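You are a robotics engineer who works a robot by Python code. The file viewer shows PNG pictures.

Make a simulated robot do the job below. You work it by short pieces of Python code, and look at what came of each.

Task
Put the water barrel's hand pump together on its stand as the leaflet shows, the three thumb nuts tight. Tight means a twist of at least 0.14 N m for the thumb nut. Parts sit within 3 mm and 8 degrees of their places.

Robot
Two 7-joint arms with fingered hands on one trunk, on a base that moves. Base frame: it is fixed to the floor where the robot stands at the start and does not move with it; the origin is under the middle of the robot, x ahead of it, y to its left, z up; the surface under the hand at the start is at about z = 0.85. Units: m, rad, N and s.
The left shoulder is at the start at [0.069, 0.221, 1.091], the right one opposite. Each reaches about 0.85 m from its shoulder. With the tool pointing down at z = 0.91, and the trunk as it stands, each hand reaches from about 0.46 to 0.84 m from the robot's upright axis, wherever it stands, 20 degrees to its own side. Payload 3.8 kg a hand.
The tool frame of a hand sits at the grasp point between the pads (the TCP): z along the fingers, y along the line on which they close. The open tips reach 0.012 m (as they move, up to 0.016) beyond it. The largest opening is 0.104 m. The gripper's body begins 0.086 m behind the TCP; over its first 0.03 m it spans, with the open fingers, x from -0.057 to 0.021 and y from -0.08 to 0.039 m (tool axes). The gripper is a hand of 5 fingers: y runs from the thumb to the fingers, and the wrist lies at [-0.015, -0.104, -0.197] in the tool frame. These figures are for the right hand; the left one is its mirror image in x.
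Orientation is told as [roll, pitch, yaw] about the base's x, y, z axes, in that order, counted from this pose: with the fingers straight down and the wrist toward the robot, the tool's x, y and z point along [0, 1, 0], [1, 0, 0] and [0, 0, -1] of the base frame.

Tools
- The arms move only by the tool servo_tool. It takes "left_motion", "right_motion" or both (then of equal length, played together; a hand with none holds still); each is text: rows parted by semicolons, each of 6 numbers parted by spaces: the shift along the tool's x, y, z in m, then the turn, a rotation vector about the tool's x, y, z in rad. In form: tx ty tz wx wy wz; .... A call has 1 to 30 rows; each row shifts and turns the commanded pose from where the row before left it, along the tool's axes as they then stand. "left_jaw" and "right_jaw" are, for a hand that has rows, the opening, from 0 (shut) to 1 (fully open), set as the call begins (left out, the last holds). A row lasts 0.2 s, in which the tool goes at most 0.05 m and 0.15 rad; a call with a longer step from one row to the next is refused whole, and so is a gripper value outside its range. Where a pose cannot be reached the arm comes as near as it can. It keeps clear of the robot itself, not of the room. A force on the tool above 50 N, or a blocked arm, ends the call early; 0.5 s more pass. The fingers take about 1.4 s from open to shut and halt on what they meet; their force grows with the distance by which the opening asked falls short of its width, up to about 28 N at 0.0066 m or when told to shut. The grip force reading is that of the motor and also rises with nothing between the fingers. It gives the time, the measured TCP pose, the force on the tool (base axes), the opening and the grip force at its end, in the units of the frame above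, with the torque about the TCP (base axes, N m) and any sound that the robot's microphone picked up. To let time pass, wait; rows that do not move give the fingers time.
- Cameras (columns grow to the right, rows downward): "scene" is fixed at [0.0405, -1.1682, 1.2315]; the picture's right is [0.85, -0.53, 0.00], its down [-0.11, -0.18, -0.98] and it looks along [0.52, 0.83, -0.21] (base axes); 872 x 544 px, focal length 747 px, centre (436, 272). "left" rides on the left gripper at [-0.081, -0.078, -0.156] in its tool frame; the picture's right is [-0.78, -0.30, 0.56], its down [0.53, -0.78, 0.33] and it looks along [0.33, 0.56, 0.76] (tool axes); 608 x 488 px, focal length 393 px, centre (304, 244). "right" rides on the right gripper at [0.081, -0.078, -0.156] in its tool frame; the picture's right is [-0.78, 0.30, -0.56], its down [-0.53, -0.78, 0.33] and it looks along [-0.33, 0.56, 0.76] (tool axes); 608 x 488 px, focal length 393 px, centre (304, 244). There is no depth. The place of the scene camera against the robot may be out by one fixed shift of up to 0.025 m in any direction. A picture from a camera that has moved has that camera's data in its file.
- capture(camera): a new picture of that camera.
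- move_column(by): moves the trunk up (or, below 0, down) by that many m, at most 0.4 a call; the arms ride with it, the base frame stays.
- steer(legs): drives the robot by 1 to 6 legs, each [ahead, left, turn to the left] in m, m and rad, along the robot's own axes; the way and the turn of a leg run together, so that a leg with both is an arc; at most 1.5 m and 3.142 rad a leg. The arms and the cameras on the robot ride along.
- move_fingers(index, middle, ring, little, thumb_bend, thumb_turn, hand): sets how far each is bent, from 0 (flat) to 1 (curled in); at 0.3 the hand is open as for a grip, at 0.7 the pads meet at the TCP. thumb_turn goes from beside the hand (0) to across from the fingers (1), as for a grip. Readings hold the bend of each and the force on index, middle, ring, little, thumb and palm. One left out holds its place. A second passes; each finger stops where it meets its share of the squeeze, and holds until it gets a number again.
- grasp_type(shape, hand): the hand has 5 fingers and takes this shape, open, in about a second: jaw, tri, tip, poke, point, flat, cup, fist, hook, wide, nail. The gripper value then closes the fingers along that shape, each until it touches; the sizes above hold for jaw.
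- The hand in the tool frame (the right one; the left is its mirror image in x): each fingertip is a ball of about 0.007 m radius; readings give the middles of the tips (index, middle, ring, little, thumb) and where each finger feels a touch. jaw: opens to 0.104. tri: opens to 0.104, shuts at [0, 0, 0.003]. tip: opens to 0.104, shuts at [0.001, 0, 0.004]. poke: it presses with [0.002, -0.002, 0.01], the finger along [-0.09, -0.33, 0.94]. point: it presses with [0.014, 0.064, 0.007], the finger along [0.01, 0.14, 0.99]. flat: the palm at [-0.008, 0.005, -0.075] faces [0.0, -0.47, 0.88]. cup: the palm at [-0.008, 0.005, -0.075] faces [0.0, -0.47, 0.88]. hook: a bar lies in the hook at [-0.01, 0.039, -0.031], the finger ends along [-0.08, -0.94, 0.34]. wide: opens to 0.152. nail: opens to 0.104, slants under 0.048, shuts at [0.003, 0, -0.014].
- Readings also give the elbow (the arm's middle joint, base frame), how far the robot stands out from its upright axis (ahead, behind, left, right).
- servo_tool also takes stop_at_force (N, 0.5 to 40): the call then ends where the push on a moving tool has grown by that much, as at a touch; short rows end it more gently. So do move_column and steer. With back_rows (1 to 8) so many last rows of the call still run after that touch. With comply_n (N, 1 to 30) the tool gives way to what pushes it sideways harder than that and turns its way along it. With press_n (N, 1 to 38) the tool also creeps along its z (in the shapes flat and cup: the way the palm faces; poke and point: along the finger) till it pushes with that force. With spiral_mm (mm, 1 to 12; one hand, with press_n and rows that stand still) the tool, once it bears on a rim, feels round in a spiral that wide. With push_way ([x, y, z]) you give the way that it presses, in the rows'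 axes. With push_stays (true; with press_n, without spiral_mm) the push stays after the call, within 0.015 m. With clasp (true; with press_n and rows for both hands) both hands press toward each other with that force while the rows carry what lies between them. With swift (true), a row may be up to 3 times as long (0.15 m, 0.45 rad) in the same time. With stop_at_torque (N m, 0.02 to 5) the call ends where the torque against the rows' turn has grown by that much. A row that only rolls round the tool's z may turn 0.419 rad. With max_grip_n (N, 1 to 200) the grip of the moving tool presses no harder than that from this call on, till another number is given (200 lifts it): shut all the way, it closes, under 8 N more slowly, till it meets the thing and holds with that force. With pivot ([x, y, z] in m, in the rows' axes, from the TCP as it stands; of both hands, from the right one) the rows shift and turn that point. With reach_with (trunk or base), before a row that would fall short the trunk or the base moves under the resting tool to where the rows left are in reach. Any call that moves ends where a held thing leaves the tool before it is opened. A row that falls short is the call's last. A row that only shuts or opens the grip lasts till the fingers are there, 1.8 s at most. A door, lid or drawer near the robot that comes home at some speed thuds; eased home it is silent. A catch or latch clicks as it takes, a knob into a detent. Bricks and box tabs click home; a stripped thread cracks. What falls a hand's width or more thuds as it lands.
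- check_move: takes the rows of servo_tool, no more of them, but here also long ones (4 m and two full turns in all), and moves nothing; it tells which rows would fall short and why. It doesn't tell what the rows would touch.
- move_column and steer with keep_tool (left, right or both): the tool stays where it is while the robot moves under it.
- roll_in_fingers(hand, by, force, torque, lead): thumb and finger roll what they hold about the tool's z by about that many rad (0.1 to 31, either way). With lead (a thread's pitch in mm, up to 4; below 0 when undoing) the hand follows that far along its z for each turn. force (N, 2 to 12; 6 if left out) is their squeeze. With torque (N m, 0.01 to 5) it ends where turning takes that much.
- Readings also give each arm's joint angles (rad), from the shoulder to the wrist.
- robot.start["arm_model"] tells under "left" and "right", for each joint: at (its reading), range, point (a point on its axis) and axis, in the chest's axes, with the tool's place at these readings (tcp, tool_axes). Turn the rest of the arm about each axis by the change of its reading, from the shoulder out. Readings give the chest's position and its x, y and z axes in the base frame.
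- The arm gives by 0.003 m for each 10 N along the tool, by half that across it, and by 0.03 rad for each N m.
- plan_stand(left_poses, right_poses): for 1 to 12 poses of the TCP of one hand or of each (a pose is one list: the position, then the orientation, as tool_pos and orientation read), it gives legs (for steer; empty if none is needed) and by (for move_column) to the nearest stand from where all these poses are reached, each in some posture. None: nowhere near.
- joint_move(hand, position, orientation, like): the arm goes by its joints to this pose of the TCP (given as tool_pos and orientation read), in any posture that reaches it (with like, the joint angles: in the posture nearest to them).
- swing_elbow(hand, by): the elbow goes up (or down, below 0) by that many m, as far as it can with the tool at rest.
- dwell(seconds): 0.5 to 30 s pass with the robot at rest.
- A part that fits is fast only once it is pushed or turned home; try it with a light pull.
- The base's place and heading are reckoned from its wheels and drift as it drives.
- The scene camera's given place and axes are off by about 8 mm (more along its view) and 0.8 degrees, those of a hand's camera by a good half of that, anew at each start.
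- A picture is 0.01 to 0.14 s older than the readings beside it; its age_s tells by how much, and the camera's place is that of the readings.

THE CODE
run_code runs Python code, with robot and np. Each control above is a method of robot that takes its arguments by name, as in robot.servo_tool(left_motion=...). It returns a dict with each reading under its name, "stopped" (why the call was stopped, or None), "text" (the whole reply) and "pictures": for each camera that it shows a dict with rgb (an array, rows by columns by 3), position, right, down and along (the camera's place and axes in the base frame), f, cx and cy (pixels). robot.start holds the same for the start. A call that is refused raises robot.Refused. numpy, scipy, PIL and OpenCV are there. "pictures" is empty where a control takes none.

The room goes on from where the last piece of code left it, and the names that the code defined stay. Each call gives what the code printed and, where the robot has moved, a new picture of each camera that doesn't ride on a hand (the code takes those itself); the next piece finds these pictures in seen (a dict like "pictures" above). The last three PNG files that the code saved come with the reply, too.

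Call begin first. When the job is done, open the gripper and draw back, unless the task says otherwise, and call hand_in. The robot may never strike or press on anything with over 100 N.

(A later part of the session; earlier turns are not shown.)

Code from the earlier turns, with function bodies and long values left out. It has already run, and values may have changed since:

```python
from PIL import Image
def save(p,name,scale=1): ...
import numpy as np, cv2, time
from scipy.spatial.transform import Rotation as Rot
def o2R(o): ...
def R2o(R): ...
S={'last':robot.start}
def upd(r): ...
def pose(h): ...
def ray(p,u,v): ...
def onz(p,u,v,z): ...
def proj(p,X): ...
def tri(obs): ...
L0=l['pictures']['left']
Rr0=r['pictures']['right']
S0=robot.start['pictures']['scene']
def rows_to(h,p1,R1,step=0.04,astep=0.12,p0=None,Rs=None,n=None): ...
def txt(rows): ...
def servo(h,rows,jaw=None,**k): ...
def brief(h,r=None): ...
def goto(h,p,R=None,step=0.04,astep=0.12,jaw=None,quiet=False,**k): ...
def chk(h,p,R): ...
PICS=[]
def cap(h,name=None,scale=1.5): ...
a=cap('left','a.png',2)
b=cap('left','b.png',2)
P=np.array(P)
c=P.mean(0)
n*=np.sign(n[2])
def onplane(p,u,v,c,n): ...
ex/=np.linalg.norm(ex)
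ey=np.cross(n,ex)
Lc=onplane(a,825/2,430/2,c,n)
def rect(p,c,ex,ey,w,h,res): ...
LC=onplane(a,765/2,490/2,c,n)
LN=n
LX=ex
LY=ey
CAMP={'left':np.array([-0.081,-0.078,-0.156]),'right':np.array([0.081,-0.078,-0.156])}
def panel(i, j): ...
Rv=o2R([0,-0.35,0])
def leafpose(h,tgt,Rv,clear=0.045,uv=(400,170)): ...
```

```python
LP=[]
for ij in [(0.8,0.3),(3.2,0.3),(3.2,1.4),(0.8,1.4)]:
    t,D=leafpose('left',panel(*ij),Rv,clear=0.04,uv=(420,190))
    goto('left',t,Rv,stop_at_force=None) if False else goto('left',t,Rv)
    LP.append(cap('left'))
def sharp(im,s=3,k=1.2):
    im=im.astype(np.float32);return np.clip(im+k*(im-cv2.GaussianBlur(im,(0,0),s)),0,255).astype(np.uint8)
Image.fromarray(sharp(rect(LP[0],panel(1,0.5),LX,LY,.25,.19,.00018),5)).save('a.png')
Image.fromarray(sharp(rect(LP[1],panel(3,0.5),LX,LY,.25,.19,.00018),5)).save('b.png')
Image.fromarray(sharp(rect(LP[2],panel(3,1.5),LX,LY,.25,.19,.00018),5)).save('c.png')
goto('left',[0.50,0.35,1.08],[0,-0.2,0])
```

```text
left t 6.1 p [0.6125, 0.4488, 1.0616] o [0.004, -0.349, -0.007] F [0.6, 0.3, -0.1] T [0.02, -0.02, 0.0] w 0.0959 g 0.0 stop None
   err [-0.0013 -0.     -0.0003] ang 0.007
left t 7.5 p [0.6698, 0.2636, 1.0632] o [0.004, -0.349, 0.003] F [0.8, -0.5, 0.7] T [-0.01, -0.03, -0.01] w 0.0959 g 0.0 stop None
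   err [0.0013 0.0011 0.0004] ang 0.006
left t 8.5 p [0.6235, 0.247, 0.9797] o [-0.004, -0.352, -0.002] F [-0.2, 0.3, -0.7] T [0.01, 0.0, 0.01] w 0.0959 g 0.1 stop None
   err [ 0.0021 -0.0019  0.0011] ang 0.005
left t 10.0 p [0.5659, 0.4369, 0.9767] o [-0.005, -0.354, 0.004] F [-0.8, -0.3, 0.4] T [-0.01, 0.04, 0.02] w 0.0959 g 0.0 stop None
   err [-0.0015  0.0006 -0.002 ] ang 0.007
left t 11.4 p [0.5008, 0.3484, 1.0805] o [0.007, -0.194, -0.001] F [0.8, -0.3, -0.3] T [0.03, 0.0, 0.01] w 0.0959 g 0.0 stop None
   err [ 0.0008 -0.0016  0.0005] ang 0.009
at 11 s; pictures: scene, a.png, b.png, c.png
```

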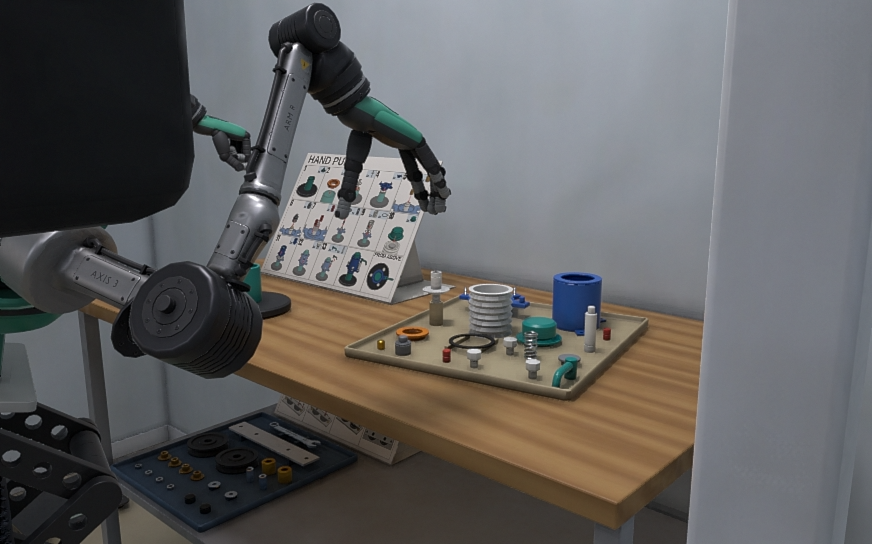

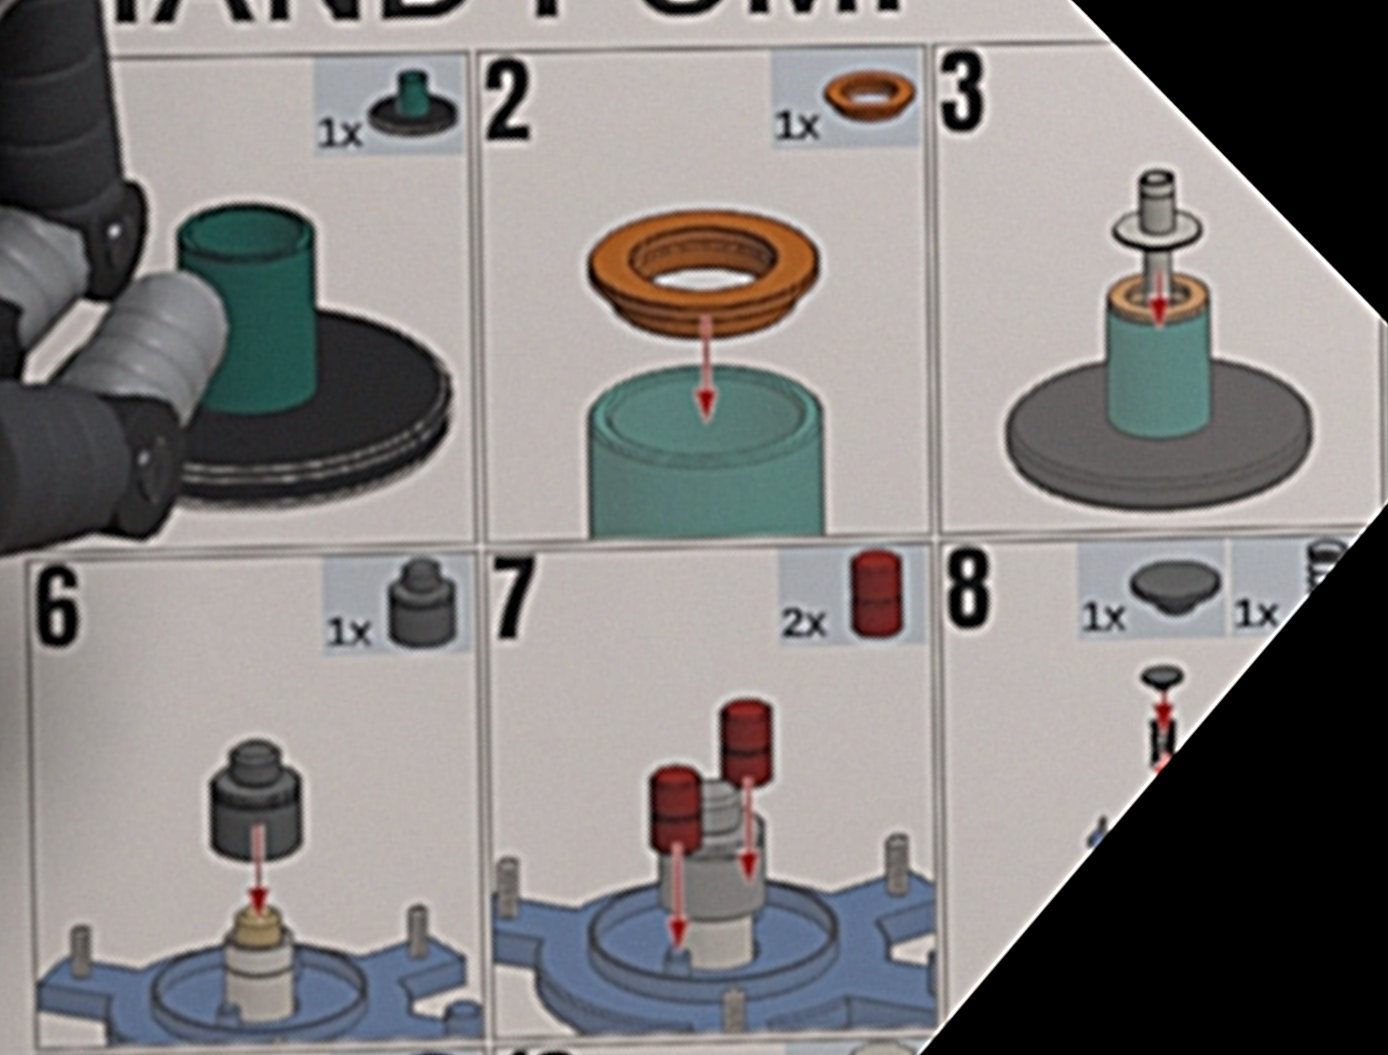

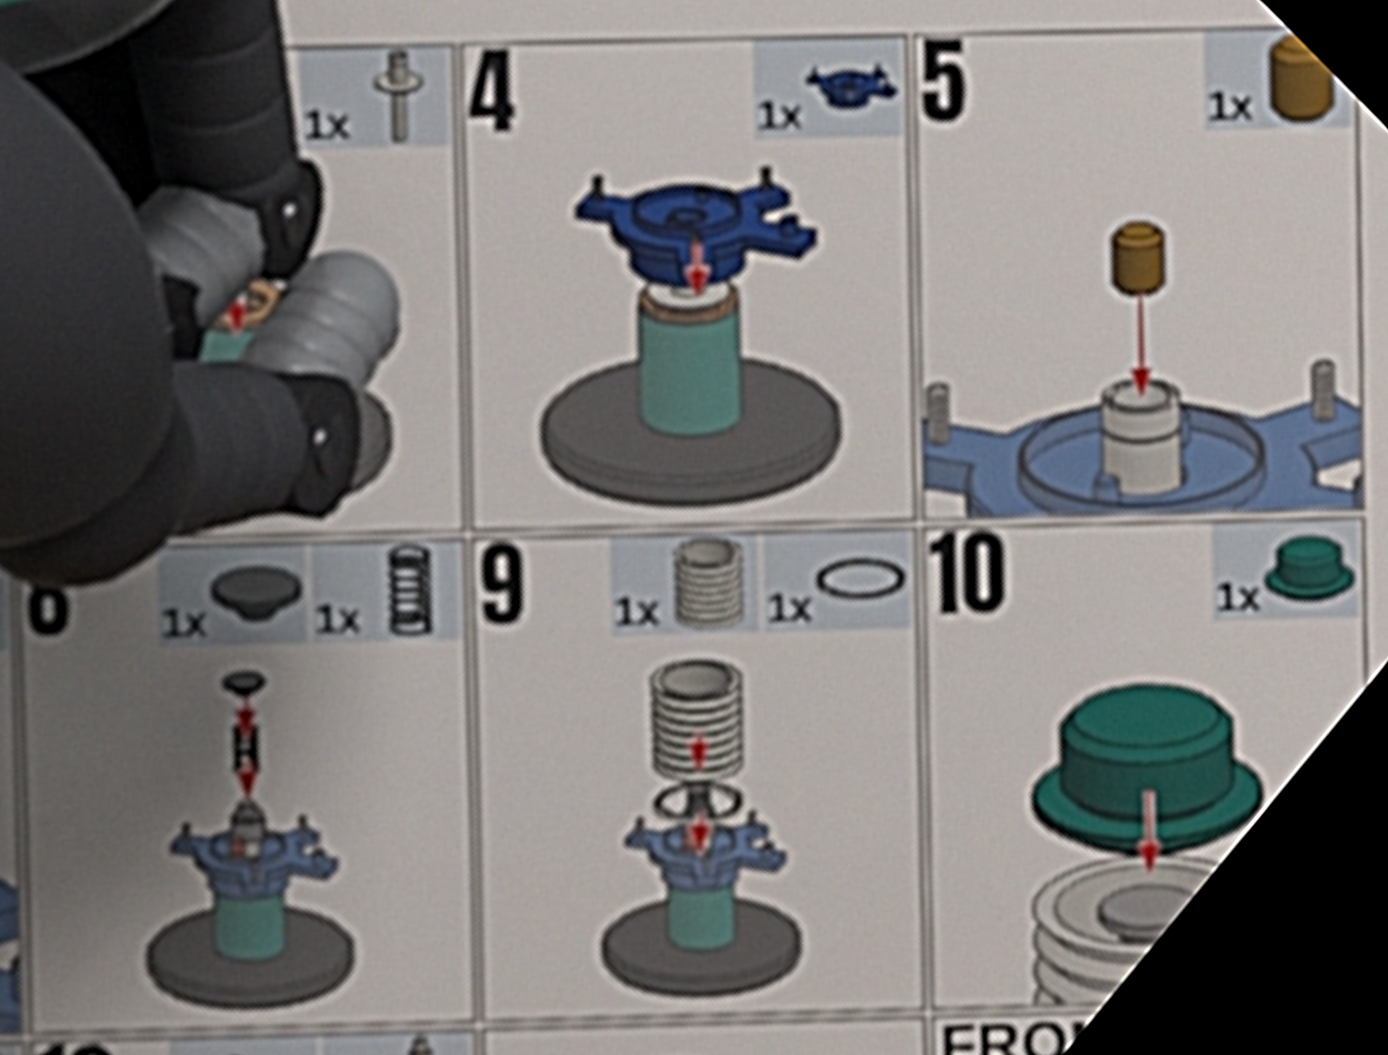

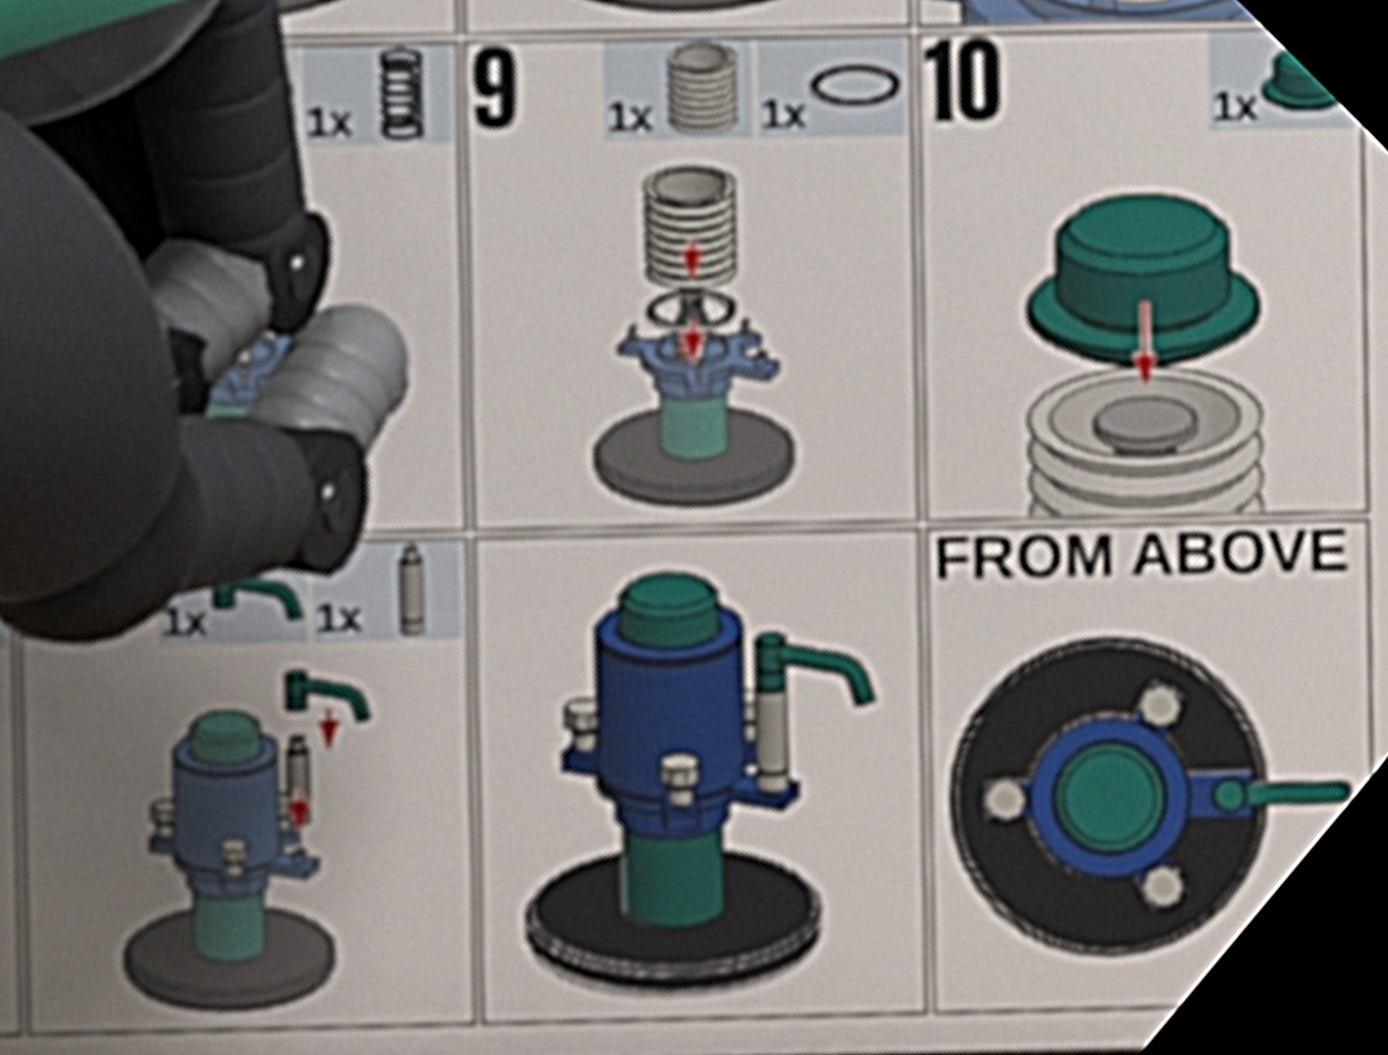

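```python
Image.fromarray(sharp(rect(LP[3],panel(1,1.5),LX,LY,.25,.19,.00018),5)).save('a.png')
goto('left',[0.42,0.29,1.06],[0,0.25,0])
st1=cap('left','b.png',2)
```

```text
left t 12.6 p [0.421, 0.2906, 1.0604] o [-0.001, 0.252, -0.001] F [-0.3, 0.4, 0.1] T [-0.01, -0.01, 0.01] w 0.0959 g 0.1 stop None
   err [0.001  0.0006 0.0004] ang 0.002
at 13 s; pictures: scene, a.png, b.png
```

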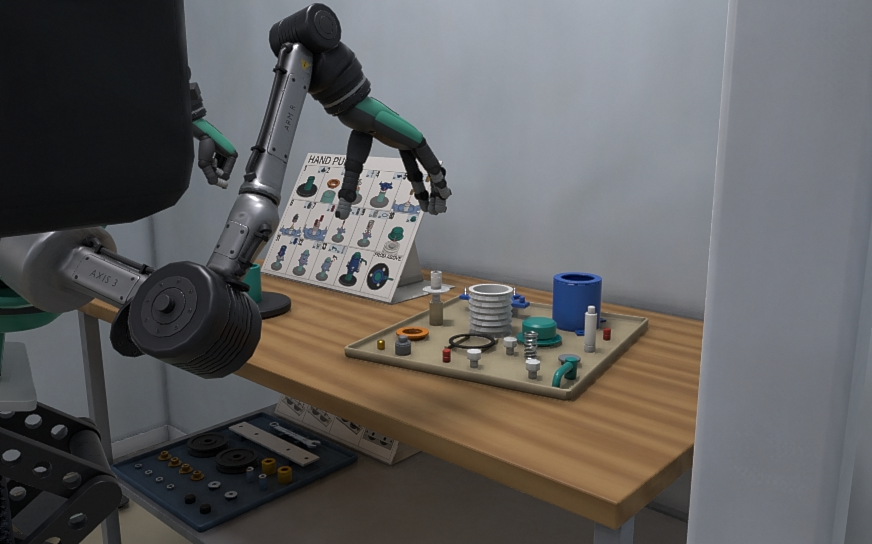

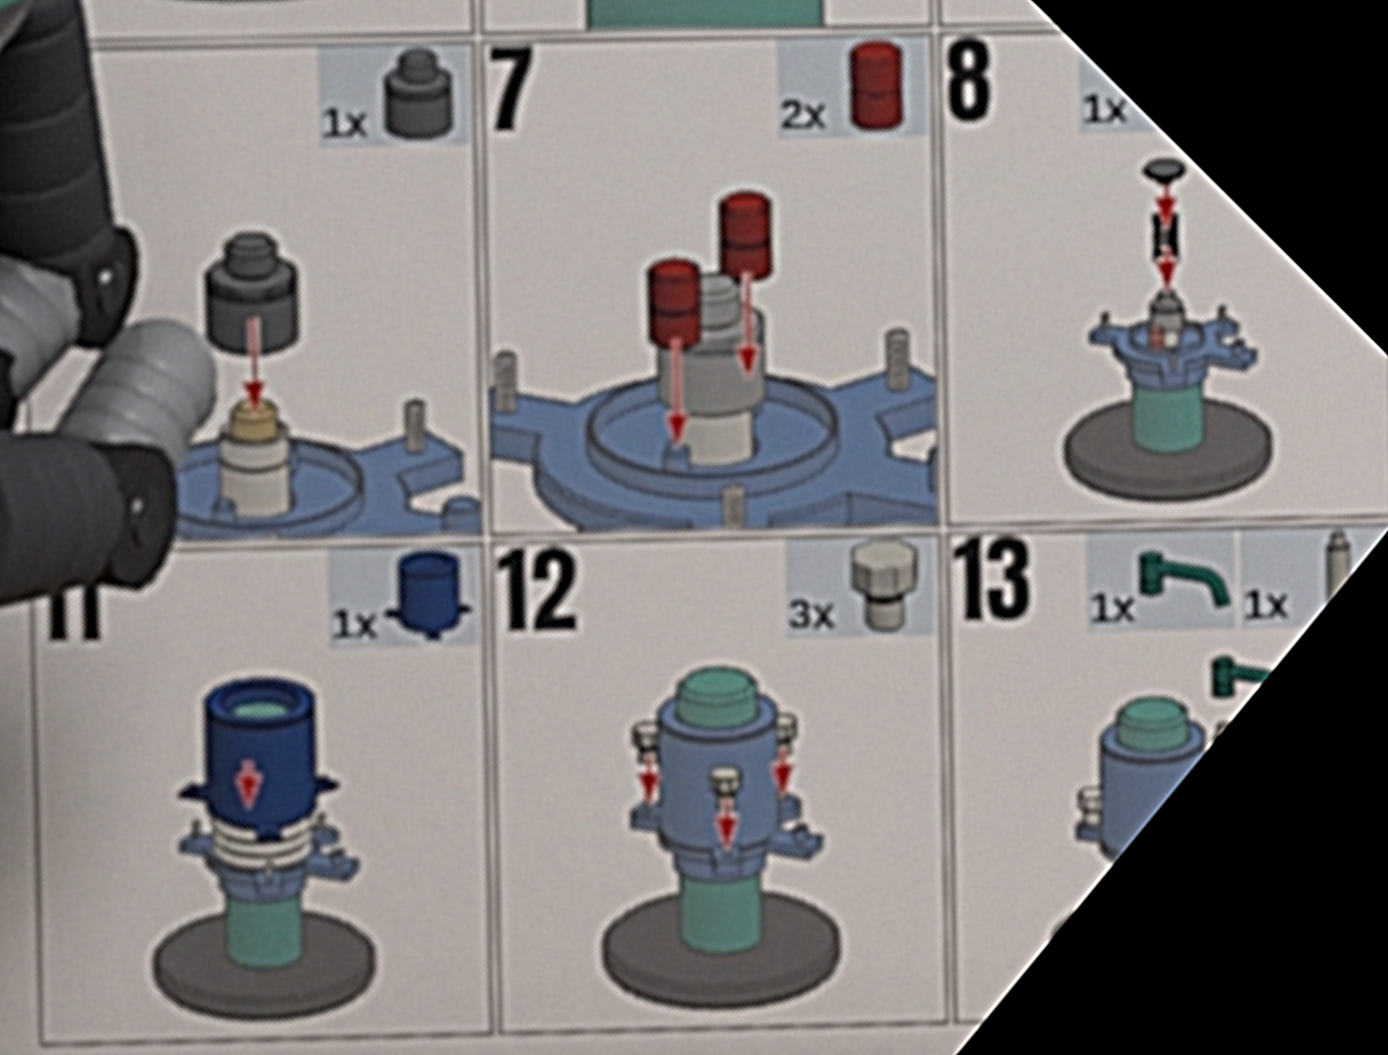

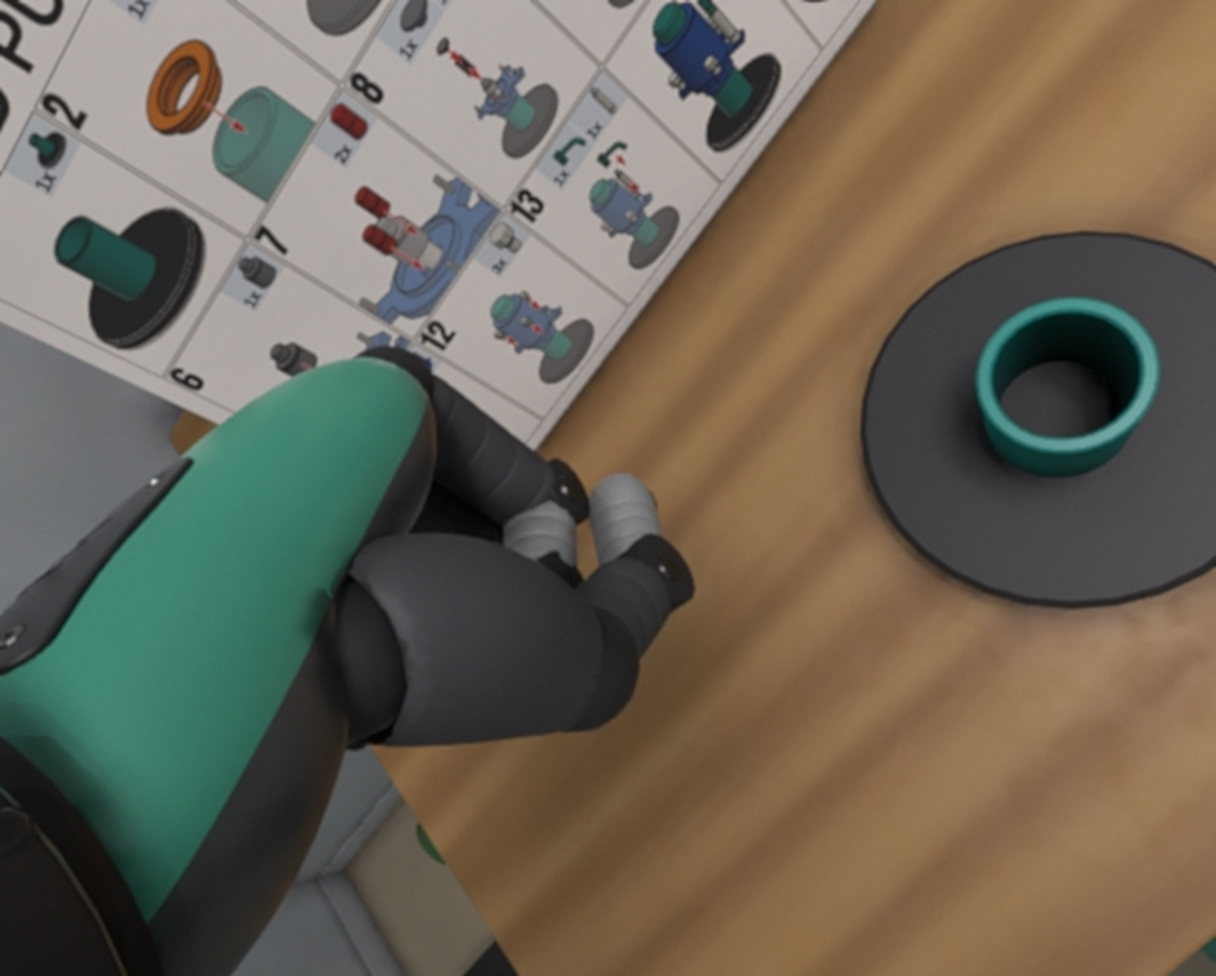

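```python
AM=robot.start['arm_model']
def fk(h,q,chest=None):
    m=AM[h];R=np.eye(3);t=np.zeros(3);pts=[];axs=[]
    for i in range(7):
        ax=np.array(m['axis'][i]);ax=ax/np.linalg.norm(ax);pt=np.array(m['point'][i])
        pts.append(R@pt+t);axs.append(R@ax)
        Ri=Rot.from_rotvec(ax*(q[i]-m['at'][i])).as_matrix()
        t=t+R@(pt-Ri@pt);R=R@Ri
    p=R@np.array(m['tcp'])+t;Rt=R@np.array(m['tool_axes']).T
    if chest is None: chest=(np.array(S['last']['chest position']),np.array(S['last']['chest axes']).T)
    cp,cR=chest
    return cR@p+cp,cR@Rt,np.array(pts)@cR.T+cp,np.array(axs)@cR.T
for h in('left','right'):
    p,R,pts,_=fk(h,S['last'][h+'_joint angles']);print(p,pose(h)[0],R2o(R),S['last'][h+'_orientation'],pts[3],S['last'][h+'_elbow'])
print(S['last']['chest position'],S['last']['chest axes'],S['last']['stands out'])
print('stand top',tri([(st1,1068/2,374/2),(L0,528/1.5,652/1.5)]), onz(st1,1068/2,374/2,0.94),onz(st1,1062/2,415/2,0.865))
parts0={'housing':((390,18),(577,277)),'red2':((428,144),(607,330)),'riser':((463,173),(591,307)),'button':((351,166),(540,322)),'bellows':((256,80),(491,289)),'brass':((51,309),(381,342)),'grey':((130,310),(403,337)),'red1':((251,329),(446.5,350)),'nut1':((317,336),(474,352)),'nut2':((338,249),(510,339)),'nut3':((422,348),(533,362)),'plate':((432,278),(569,358)),'oring':((247,237),(472,341))}
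for k,(u,s) in parts0.items(): print(k,*tri([(Rr0,u[0]/1.5,u[1]/1.5),(S0,*s)]))
for pz in ([0.89,-0.27,0.92,0,0,0],[0.87,-0.36,0.87,0,0,0],[0.8,-0.06,0.88,0,0,0.3],[0.436,0.15,0.95,0,0,0.6],[0.436,0.15,1.12,0,0,0.6]):
    print(pz,robot.plan_stand(right_poses=[pz])['text'])
```

```text
[0.4197 0.2916 1.0603] [0.421  0.2906 1.0604] [ 0.0002  0.2495 -0.0005] [-0.001, 0.252, -0.001] [0.1708 0.4969 1.0936] [0.1693, 0.4962, 1.0915]
[ 0.4666 -0.3617  1.0986] [ 0.4674 -0.3635  1.0979] [ 0.0005 -0.0001 -0.0001] [0.001, 0.001, 0.0] [ 0.2064 -0.4686  1.0206] [0.2084, -0.4715, 1.0201]
[0.0292, 0.0008, 1.1013] [[0.979, 0.0001, -0.2037], [-0.0001, 1.0, 0.0001], [0.2037, -0.0001, 0.979]] [0.543, 0.322, 0.57, 0.546]
stand top (array([0.4437, 0.1538, 0.9082]), [array([2.9, 3.2]), array([-1.7, -3.4])]) [0.4405 0.1596 0.94  ] [0.4422 0.1574 0.865 ]
housing [ 0.8892 -0.2489  0.949 ] [array([ 7.1, -6.2]), array([-4.2,  5.5])]
red2 [ 0.8753 -0.3382  0.8821] [array([ 5.6, -4.4]), array([-4.2,  4.9])]
riser [ 0.8086 -0.3685  0.9359] [array([ 6.7, -5.1]), array([-4.5,  5.5])]
button [ 0.7724 -0.2913  0.8989] [array([ 8.2, -6. ]), array([-5.9,  5.5])]
bellows [ 0.7382 -0.2072  0.9404] [array([ 9.2, -6.6]), array([-5.5,  4.8])]
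brass [ 0.5396 -0.2002  0.8872] [array([ 9.4, -5.1]), array([-5.1,  1.6])]
grey [ 0.5586 -0.2335  0.8998] [array([ 9.2, -5.5]), array([-5.5,  2.2])]
red1 [ 0.5959 -0.2959  0.8893] [array([ 7.5, -5.1]), array([-5.4,  2.9])]
nut1 [ 0.6171 -0.3355  0.893 ] [array([ 6.9, -4.9]), array([-5.3,  3.4])]
nut2 [ 0.6948 -0.317   0.8928] [array([ 7.3, -5.2]), array([-5.4,  4.3])]
nut3 [ 0.6621 -0.4123  0.8912] [array([ 6.2, -4.6]), array([-5.2,  4.3])]
plate [ 0.7401 -0.3993  0.8786] [array([ 5.7, -4.1]), array([-4.7,  4.5])]
oring [ 0.665  -0.2592  0.88  ] [array([ 8.2, -5.4]), array([-5.8,  3.7])]
[0.89, -0.27, 0.92, 0, 0, 0] legs: [[0.075, -0.225, 0.0], [0.0, 0.0, 1.047]]
by: 0.0
[0.87, -0.36, 0.87, 0, 0, 0] legs: [[0.075, -0.225, 0.0], [0.0, 0.0, 0.524]]
by: -0.1
[0.8, -0.06, 0.88, 0, 0, 0.3] legs: [[0.0, 0.0, 0.524]]
by: -0.1
[0.436, 0.15, 0.95, 0, 0, 0.6] legs: []
by: 0.0
[0.436, 0.15, 1.12, 0, 0, 0.6] legs: []
by: 0.0
at 13 s; pictures: scene
```

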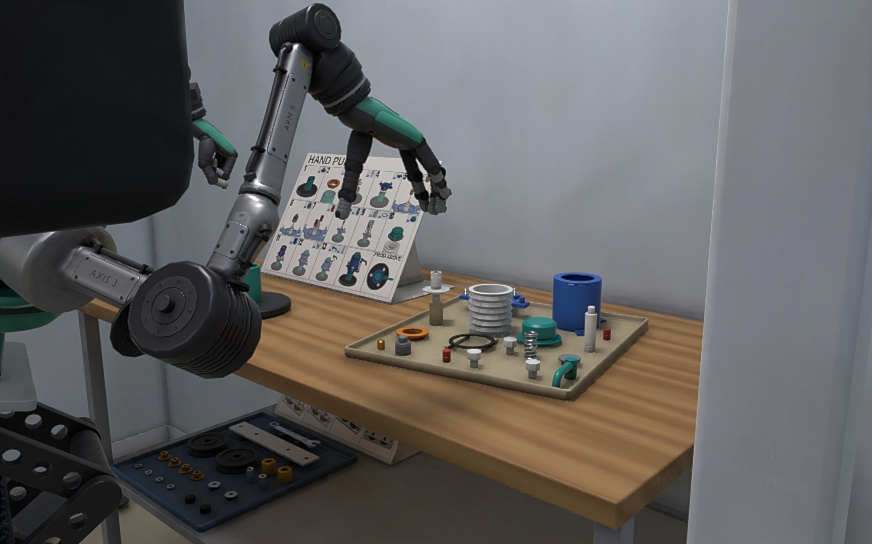

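```python
from scipy.optimize import least_squares
def ik(h,p,R,q0,chest=None,iters=60,mid=0.0):
    lo,hi=np.array(AM[h]['range']).T;q=np.array(q0,float)
    for it in range(iters):
        pp,RR,pts,axs=fk(h,q,chest)
        e=np.r_[p-pp,0.3*Rot.from_matrix(R@RR.T).as_rotvec()]
        if np.linalg.norm(e)<1e-4: break
        J=np.vstack([np.cross(axs,pp-pts).T,0.3*axs.T])
        free=np.ones(7,bool)
        for _ in range(3):
            Jf=J*free;dq=Jf.T@np.linalg.solve(Jf@Jf.T+1e-4*np.eye(6),e)
            bad=((q+dq<lo)&(q<=lo+1e-6))|((q+dq>hi)&(q>=hi-1e-6))
            if not (bad&free).any(): break
            free&=~bad
        s=min(1,0.4/np.abs(dq).max());q=np.clip(q+dq*s,lo,hi)
    return q,np.linalg.norm(e)
def chest_at(bx,by,hd,dz=0):
    cp=np.array([0.0333,0.0024,1.10+dz]);cR=np.array(robot.start['chest axes']).T
    Rz=Rot.from_euler('z',hd).as_matrix();return Rz@cp+[bx,by,0],Rz@cR
rng=np.random.default_rng(0)
def reach(h,p,yaw,chest,n=4):
    q0=np.array(AM[h]['at']);best=(None,9)
    for k in range(n):
        q,e=ik(h,np.array(p),o2R([0,0,yaw]),q0+(k>0)*rng.normal(0,.6,7),chest,40)
        if e<best[1]:best=(q,e)
        if e<1e-3:break
    return best
t0=time.time()
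yaws=np.arange(-150,181,30)
for name,ch in (('now',chest_at(0,0,0)),('B',chest_at(0.03,-0.095,0.3)),('B+.1',chest_at(0.03,-0.095,0.3,0.1))):
    print(name,yaws)
    for h,nm,p in (('right','stand .95',[.44,.157,.95]),('right','stand 1.12',[.44,.157,1.12]),('left','stand .98',[.44,.157,.98]),('right','housing',[.875,-.25,.92]),('right','red2',[.865,-.34,.87]),('right','base',[.80,-.08,.88]),('right','brass',[.53,-.2,.87])):
        print('  ',h,nm.ljust(11),' '.join('%4d'%min(999,1000*reach(h,p,np.radians(y),ch,3)[1]) for y in yaws))
print(time.time()-t0)
```

```text
now [-150 -120  -90  -60  -30    0   30   60   90  120  150  180]
   right stand .95    145   68   24    0    0    0    0    0    0    0    0    1
   right stand 1.12   157   76   51   11    0    0    0    0    0    0    0   40
   left stand .98      0    0    0    0    0    0    0    0    0    0   65    0
   right housing      226  211  159  118   80   71  110  150  185  227  257  283
   right red2         218  202  148  103   68   86  115  165  215  219  243  243
   right base         191  149  127   76   34   19   31   74  123  167  206  205
   right brass         24    0    0    0    0    0    0    0    0    0    0    0
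B [-150 -120  -90  -60  -30    0   30   60   90  120  150  180]
code10:16: RuntimeWarning: divide by zero encountered in scalar divide
  s=min(1,0.4/np.abs(dq).max());q=np.clip(q+dq*s,lo,hi)
   right stand .95      7   81   17    0    0    0    0    0    0    0    0    0
   right stand 1.12   207  112   56   18    0    0    0    0    0    0    0   17
   left stand .98      0    0    0    0    0    0    0    0    0    0    0    0
   right housing      155  131   89   35    0    0    8   56  106  164  176  178
   right red2         138  123   64   15    0    0   10   64  115  163  163  160
   right base         140  105   63   16    0    0    0    0   42   90  115  143
   right brass         41    0    0    0    0    0    0    0    0    0    0    0
B+.1 [-150 -120  -90  -60  -30    0   30   60   90  120  150  180]
   right stand .95    174   15   15    0    0    0    0    0    0    0    0    0
   right stand 1.12    22   74   28    0    0    0    0    0    0    0    0    0
   left stand .98      0    0    0    0    0    0    0    0    0    0   20    0
   right housing      169  136   88   37    0    0   13   59  108  171  170  196
   right red2         150  124   74   32    0    0   26   82  101  157  167  193
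   right base         145  116   77   27    0    0    0    0   53   95  130  151
   right brass         85    0    0    0    0    0    0    0    0    0    0    0
11.194856882095337
at 13 s; pictures: none, as the robot has not moved
```

```python
upd(robot.grasp_type(shape='fist',hand='right'))
goto('right',[0.42,-0.42,1.10],[0,0.1,-0.9])
p=cap('right','a.png',1.5);print(p['position'],p['along'])
goto('right',[0.40,-0.42,1.10],[0,0.3,-1.3])
p2=cap('right','b.png',1.5);print(p2['position'],p2['along'])
print(S['last']['right_joint angles'],S['last']['right_elbow'])
```

```text
right t 18.9 p [0.4191, -0.4193, 1.0998] o [0.001, 0.101, -0.897] F [-0.4, 0.6, -0.3] T [-0.02, 0.02, 0.02] w 0.0 g 0.0 stop None
   err [-0.0009  0.0007 -0.0002] ang 0.003
[ 0.446  -0.3212  1.2639] [ 0.036  -0.5818 -0.8126]
right t 19.9 p [0.4136, -0.4202, 1.1006] o [0.015, 0.169, -1.037] F [0.4, 1.0, -0.4] T [-0.01, 0.0, 0.0] w 0.0 g 0.1 stop None
   err [ 0.0136 -0.0002  0.0006] ang 0.291
[ 0.4558 -0.337   1.2688] [-0.0654 -0.5262 -0.8478]
[2.779, 1.429, -1.974, 1.963, 1.412, -2.023, 1.396] [0.1115, -0.5051, 1.1508]
at 20 s; pictures: scene, a.png, b.png
```

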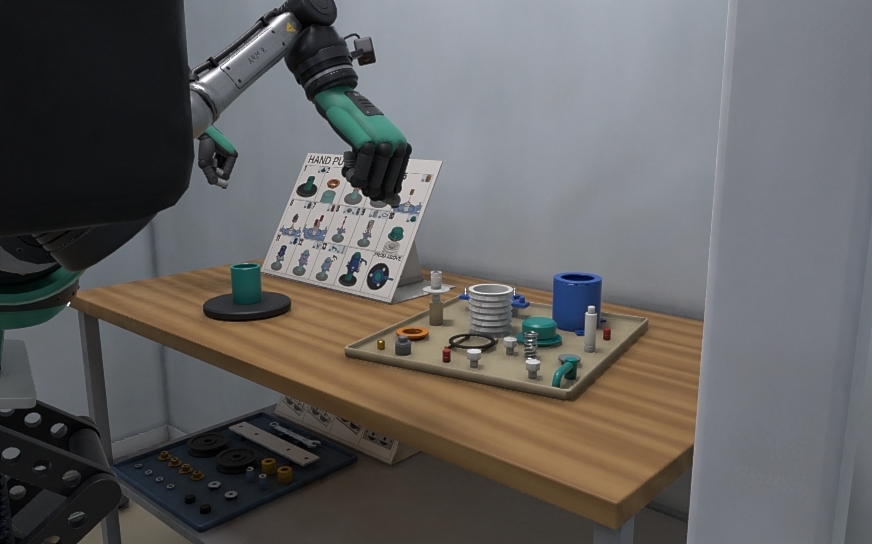

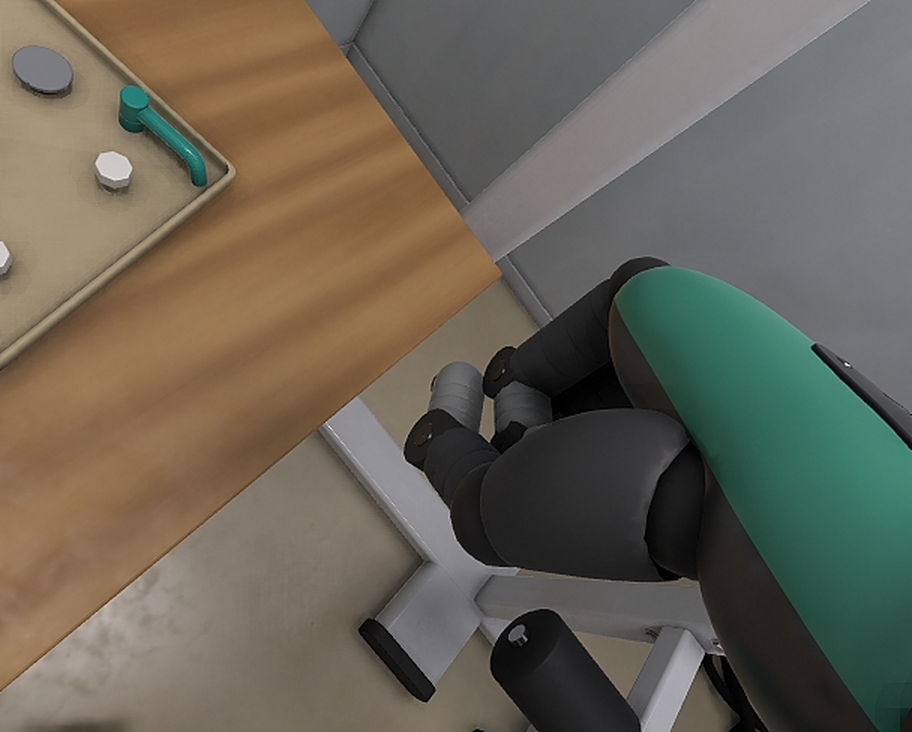

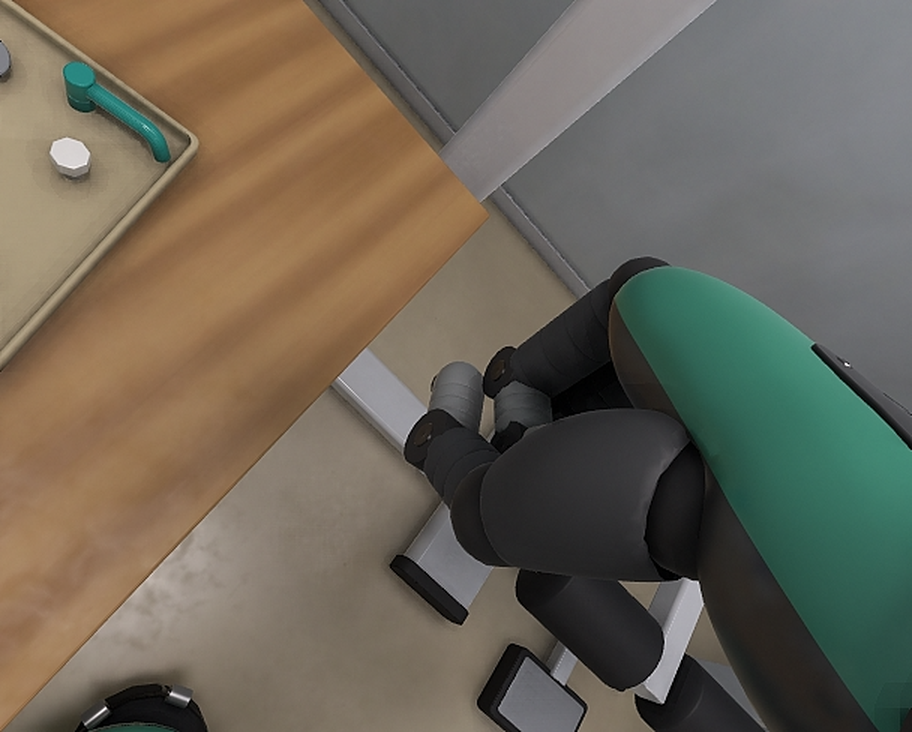

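```python
for nm,u,v,z in (('foot',395,565,.03),('foot',465,620,.03),('foot2',515,648,.03),('foot2',480,705,.03),('wheel',140,688,.18),('wheel',205,720,.15),('bar',335,388,.04)):
    print(nm,onz(p2,u/1.5,v/1.5,z))
print('roller',tri([(p,518/1.5,634/1.5),(p2,548/1.5,565/1.5)]))
for z in (.2,.4,.6): print(z,onz(p,518/1.5,634/1.5,z))
print('pillar',onz(p,465/1.5,212/1.5,.05),onz(p,498/1.5,260/1.5,.05))
goto('right',[0.47,-0.36,1.10],[0,0.0,0])
print(S['last']['right_joint angles'],S['last']['right_elbow'])
```

```text
foot [ 0.0576 -0.724   0.03  ]
foot [-0.1442 -0.8009  0.03  ]
foot2 [-0.2791 -0.8739  0.03  ]
foot2 [-0.3145 -0.7338  0.03  ]
wheel [ 0.2013 -0.2438  0.18  ]
wheel [ 0.0895 -0.2914  0.15  ]
bar [ 0.4566 -0.8001  0.04  ]
roller (array([ 0.2311, -0.5892,  0.8285]), [array([3.9, 0.2]), array([-3.8,  0.1])])
0.2 [-0.0707 -0.9632  0.2   ]
0.4 [ 0.0264 -0.8425  0.4   ]
0.6 [ 0.1235 -0.7218  0.6   ]
pillar [ 0.8912 -1.4243  0.05  ] [ 0.7355 -1.4679  0.05  ]
right t 22.1 p [0.4704, -0.3604, 1.0994] o [-0.004, 0.006, -0.001] F [-0.1, 0.4, -0.5] T [0.02, 0.01, 0.01] w 0.0 g 0.1 stop None
   err [ 0.0004 -0.0004 -0.0006] ang 0.007
[2.648, 1.461, -1.873, 1.977, 1.564, -1.501, 0.513] [0.1121, -0.5073, 1.1362]
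at 22 s; pictures: scene
```

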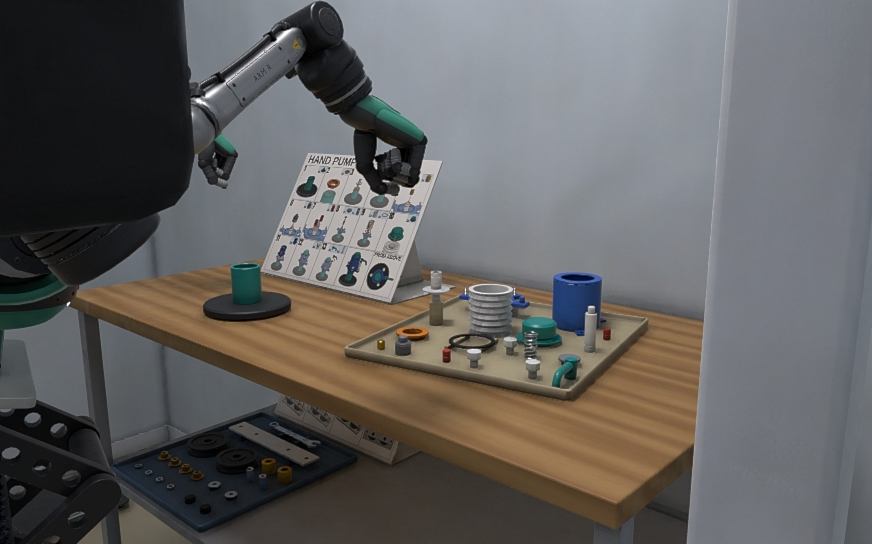

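```python
r=upd(robot.steer(legs=[[0,0,0.30],[0,-0.10,0]]));print(r['text'])
```

```text
time_s: 24.7
left_tool_pos: [0.3469, 0.3029, 1.0615]
left_orientation: [0.0, 0.25, 0.293]
left_force: [0.8, -1.3, -0.4]
left_torque: [0.01, 0.01, 0.01]
left_width: 0.0959
left_finger_force: 0.0
left_shape: fist
left_bend: [1.0, 1.0, 1.0, 1.0, 0.85, 0.84]
left_finger forces: [0.1, 0.1, 0.0, 0.0, 0.1, 0.0]
left_fingertips: [[-0.0053, -0.0062, -0.0582], [0.0086, -0.0069, -0.0581], [0.0256, -0.0098, -0.0633], [0.0375, -0.0103, -0.0667], [-0.0203, 0.0181, -0.0198]]
left_joint angles: [1.541, 1.29, -0.726, 2.1, 1.548, -1.855, 0.737]
left_elbow: [0.0459, 0.4307, 1.095]
right_tool_pos: [0.5843, -0.3052, 1.099]
right_orientation: [-0.001, 0.002, 0.29]
right_force: [-0.1, -0.9, -0.5]
right_torque: [0.04, 0.0, 0.0]
right_width: 0.0
right_finger_force: 0.2
right_shape: fist
right_bend: [1.0, 1.0, 1.0, 1.0, 0.85, 0.85]
right_finger forces: [0.0, 0.1, 0.0, 0.0, 0.0, 0.0]
right_fingertips: [[0.0062, -0.0043, -0.0568], [-0.0097, -0.0073, -0.0574], [-0.025, -0.0098, -0.0617], [-0.0368, -0.0099, -0.0666], [0.0201, 0.0182, -0.0194]]
right_joint angles: [2.648, 1.466, -1.873, 1.983, 1.56, -1.496, 0.517]
right_elbow: [0.2815, -0.5508, 1.1377]
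trunk travel left (down, up): [-0.18, 0.276]
robot x, y, heading: [0.0269, -0.0952, 0.295]
stands out: [0.513, 0.344, 0.569, 0.576]
chest position: [0.0568, -0.0893, 1.1046]
chest axes: [[0.9377, 0.2848, -0.199], [-0.2904, 0.9569, 0.0015], [0.1909, 0.0564, 0.98]]
at 25 s; pictures: scene
```

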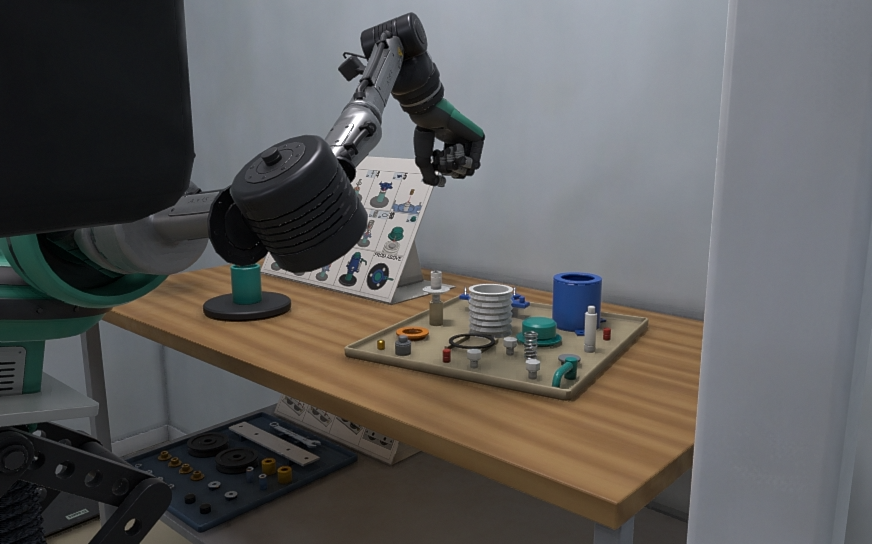

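```python
CAMR={}
for h in('left','right'):
    ps=[p for p in PICS if p['cam']==h]
    Ms=[p['tR'].T@np.array([p['right'],p['down'],p['along']]).T for p in ps]
    CAMR[h]=Rot.from_matrix(np.array(Ms)).mean().as_matrix()
    CAMP[h]=np.mean([p['tR'].T@(p['position']-p['tp']) for p in ps],0)
    print(h,CAMP[h],np.std([p['tR'].T@(p['position']-p['tp']) for p in ps],0),CAMR[h].T, np.abs(np.array(Ms)-CAMR[h]).max())
def aim(h,tgt,o,D,uv=None):
    if uv is None: uv=(420,190) if h=='left' else (188,190)
    R=o2R(o) if np.shape(o)==(3,) else o
    d=np.array([(uv[0]-304)/392.7,(uv[1]-244)/392.7,1]);d/=np.linalg.norm(d)
    return np.asarray(tgt)-R@CAMR[h]@d*D-R@CAMP[h]
def okmove(h,p,R):
    if np.shape(R)==(3,): R=o2R(R)
    r=robot.check_move(**{h+'_motion':txt(rows_to(h,p,R,0.1,0.3))})
    return r['text'].startswith('every row is in reach'),r['text']
CL=[]
for o,D,ij in [([0,-0.35,0.0],.36,(2,1)),([0,-0.35,0.5],.36,(2,1)),([0,0.1,0.5],.40,(2,1)),([0.0,-0.1,0.9],.38,(2,1)),([0.5,-0.3,0.2],.36,(2,1)),([-0.45,-0.5,0.2],.34,(2,1)),([0,-0.6,-0.2],.36,(2,1)),([0,0.0,-0.3],.40,(2,1))]:
    t=aim('left',panel(*ij),o,D);print(o,t,'gap %.3f'%((t-LC)@LN),okmove('left',t,o)[0])
```

```text
left [-0.0804 -0.0772 -0.156 ] [0.0005 0.0009 0.0008] [[-0.7762 -0.2941  0.5577]
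 [ 0.5341 -0.7768  0.3337]
 [ 0.3351  0.5569  0.76  ]] 0.002950303046511338
right [ 0.0819 -0.077  -0.1568] [0.0006 0.0007 0.0004] [[-0.7757  0.2953 -0.5577]
 [-0.5349 -0.7767  0.3327]
 [-0.3349  0.5564  0.7604]] 0.0012640835052276644
[0, -0.35, 0.0] [0.5343 0.3435 1.0652] gap 0.166 True
[0, -0.35, 0.5] [0.521  0.257  1.0652] gap 0.198 True
[0, 0.1, 0.5] [0.5558 0.2746 1.1619] gap 0.213 True
[0.0, -0.1, 0.9] [0.5519 0.202  1.118 ] gap 0.212 True
[0.5, -0.3, 0.2] [0.5396 0.2335 1.088 ] gap 0.199 True
[-0.45, -0.5, 0.2] [0.5394 0.3633 0.9926] gap 0.120 True
[0, -0.6, -0.2] [0.5333 0.378  1.022 ] gap 0.137 True
[0, 0.0, -0.3] [0.5812 0.3812 1.1486] gap 0.160 True
at 25 s; pictures: scene
```

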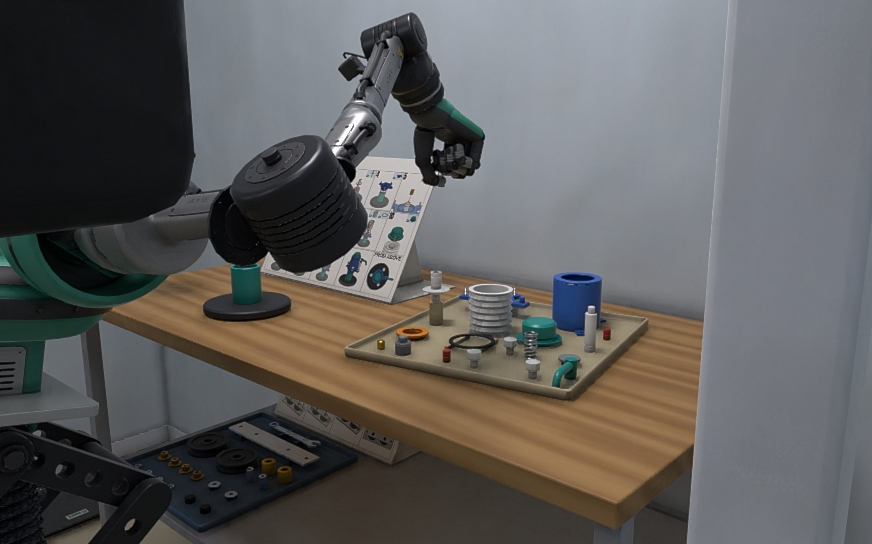

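```python
def settle(t=0.5): return upd(robot.dwell(seconds=t))
for o,D,ij in [([0,-0.35,0.0],.36,(2,1)),([0,-0.35,0.5],.36,(2,1)),([0,0.1,0.5],.40,(2,1)),([0.0,-0.1,0.9],.38,(2,1)),([0.5,-0.3,0.2],.36,(2,1)),([-0.45,-0.5,0.2],.36,(2,1)),([0,-0.6,-0.2],.36,(2,1)),([0,0.0,-0.3],.40,(2,1))]:
    t=aim('left',panel(*ij),o,D)
    goto('left',t,o,quiet=True);p0,R0_=pose('left');settle();p=cap('left');CL.append(p)
    print(p['tp']-t,p['tp']-p0,p['tR'].T@(p['position']-p['tp']),Rot.from_matrix(CAMR['left'].T@p['tR'].T@np.array([p['right'],p['down'],p['along']]).T).as_rotvec())
goto('left',[0.28,0.50,1.10],[0,0,0.3])
def sheet(ps,name,cols=3,scale=0.8):
    ims=[cv2.resize(p['rgb'] if isinstance(p,dict) else p,None,fx=scale,fy=scale,interpolation=cv2.INTER_AREA if scale<1 else cv2.INTER_CUBIC) for p in ps]
    while len(ims)%cols: ims.append(ims[0]*0)
    Image.fromarray(np.vstack([np.hstack(ims[i:i+cols]) for i in range(0,len(ims),cols)])).save(name)
sheet(CL,'a.png')
```

```text
[-0.001   0.0015 -0.0024] [ 0.0001  0.     -0.0001] [-0.0799 -0.0766 -0.1569] [-0.0029  0.002   0.0021]
[0.0011 0.0005 0.0029] [0.0004 0.0003 0.0025] [-0.0808 -0.0771 -0.1546] [-0.0005  0.002   0.0035]
[-0.0011 -0.0004 -0.0008] [ 0.0006  0.0009 -0.0005] [-0.0809 -0.0761 -0.1556] [0.0015 0.002  0.0017]
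[-0.0001  0.0004 -0.0009] [-0.0002 -0.0001 -0.0009] [-0.0806 -0.0767 -0.1563] [-0.0009 -0.0002  0.0028]
[ 0.0011 -0.0006 -0.0008] [ 0.0005  0.0003 -0.0002] [-0.0791 -0.0774 -0.155 ] [0.001  0.0017 0.0011]
[-0.0001  0.0016  0.0003] [-0.0001 -0.0002 -0.0001] [-0.0822 -0.0774 -0.1553] [-0.0026 -0.0012  0.0016]
[-0.0015 -0.0007  0.0013] [-0.0001  0.0001  0.    ] [-0.0802 -0.0766 -0.1538] [-0.0004  0.002   0.0023]
[ 0.0021 -0.0012 -0.0002] [ 0.0009  0.     -0.0026] [-0.0798 -0.078  -0.1563] [ 0.0015  0.0033 -0.0005]
left t 44.4 p [0.2792, 0.4996, 1.0996] o [-0.007, -0.001, 0.296] F [-0.2, 0.5, -0.1] T [0.02, -0.01, 0.0] w 0.0959 g 0.1 stop None
   err [-0.0008 -0.0004 -0.0004] ang 0.008
at 44 s; pictures: scene, a.png
```

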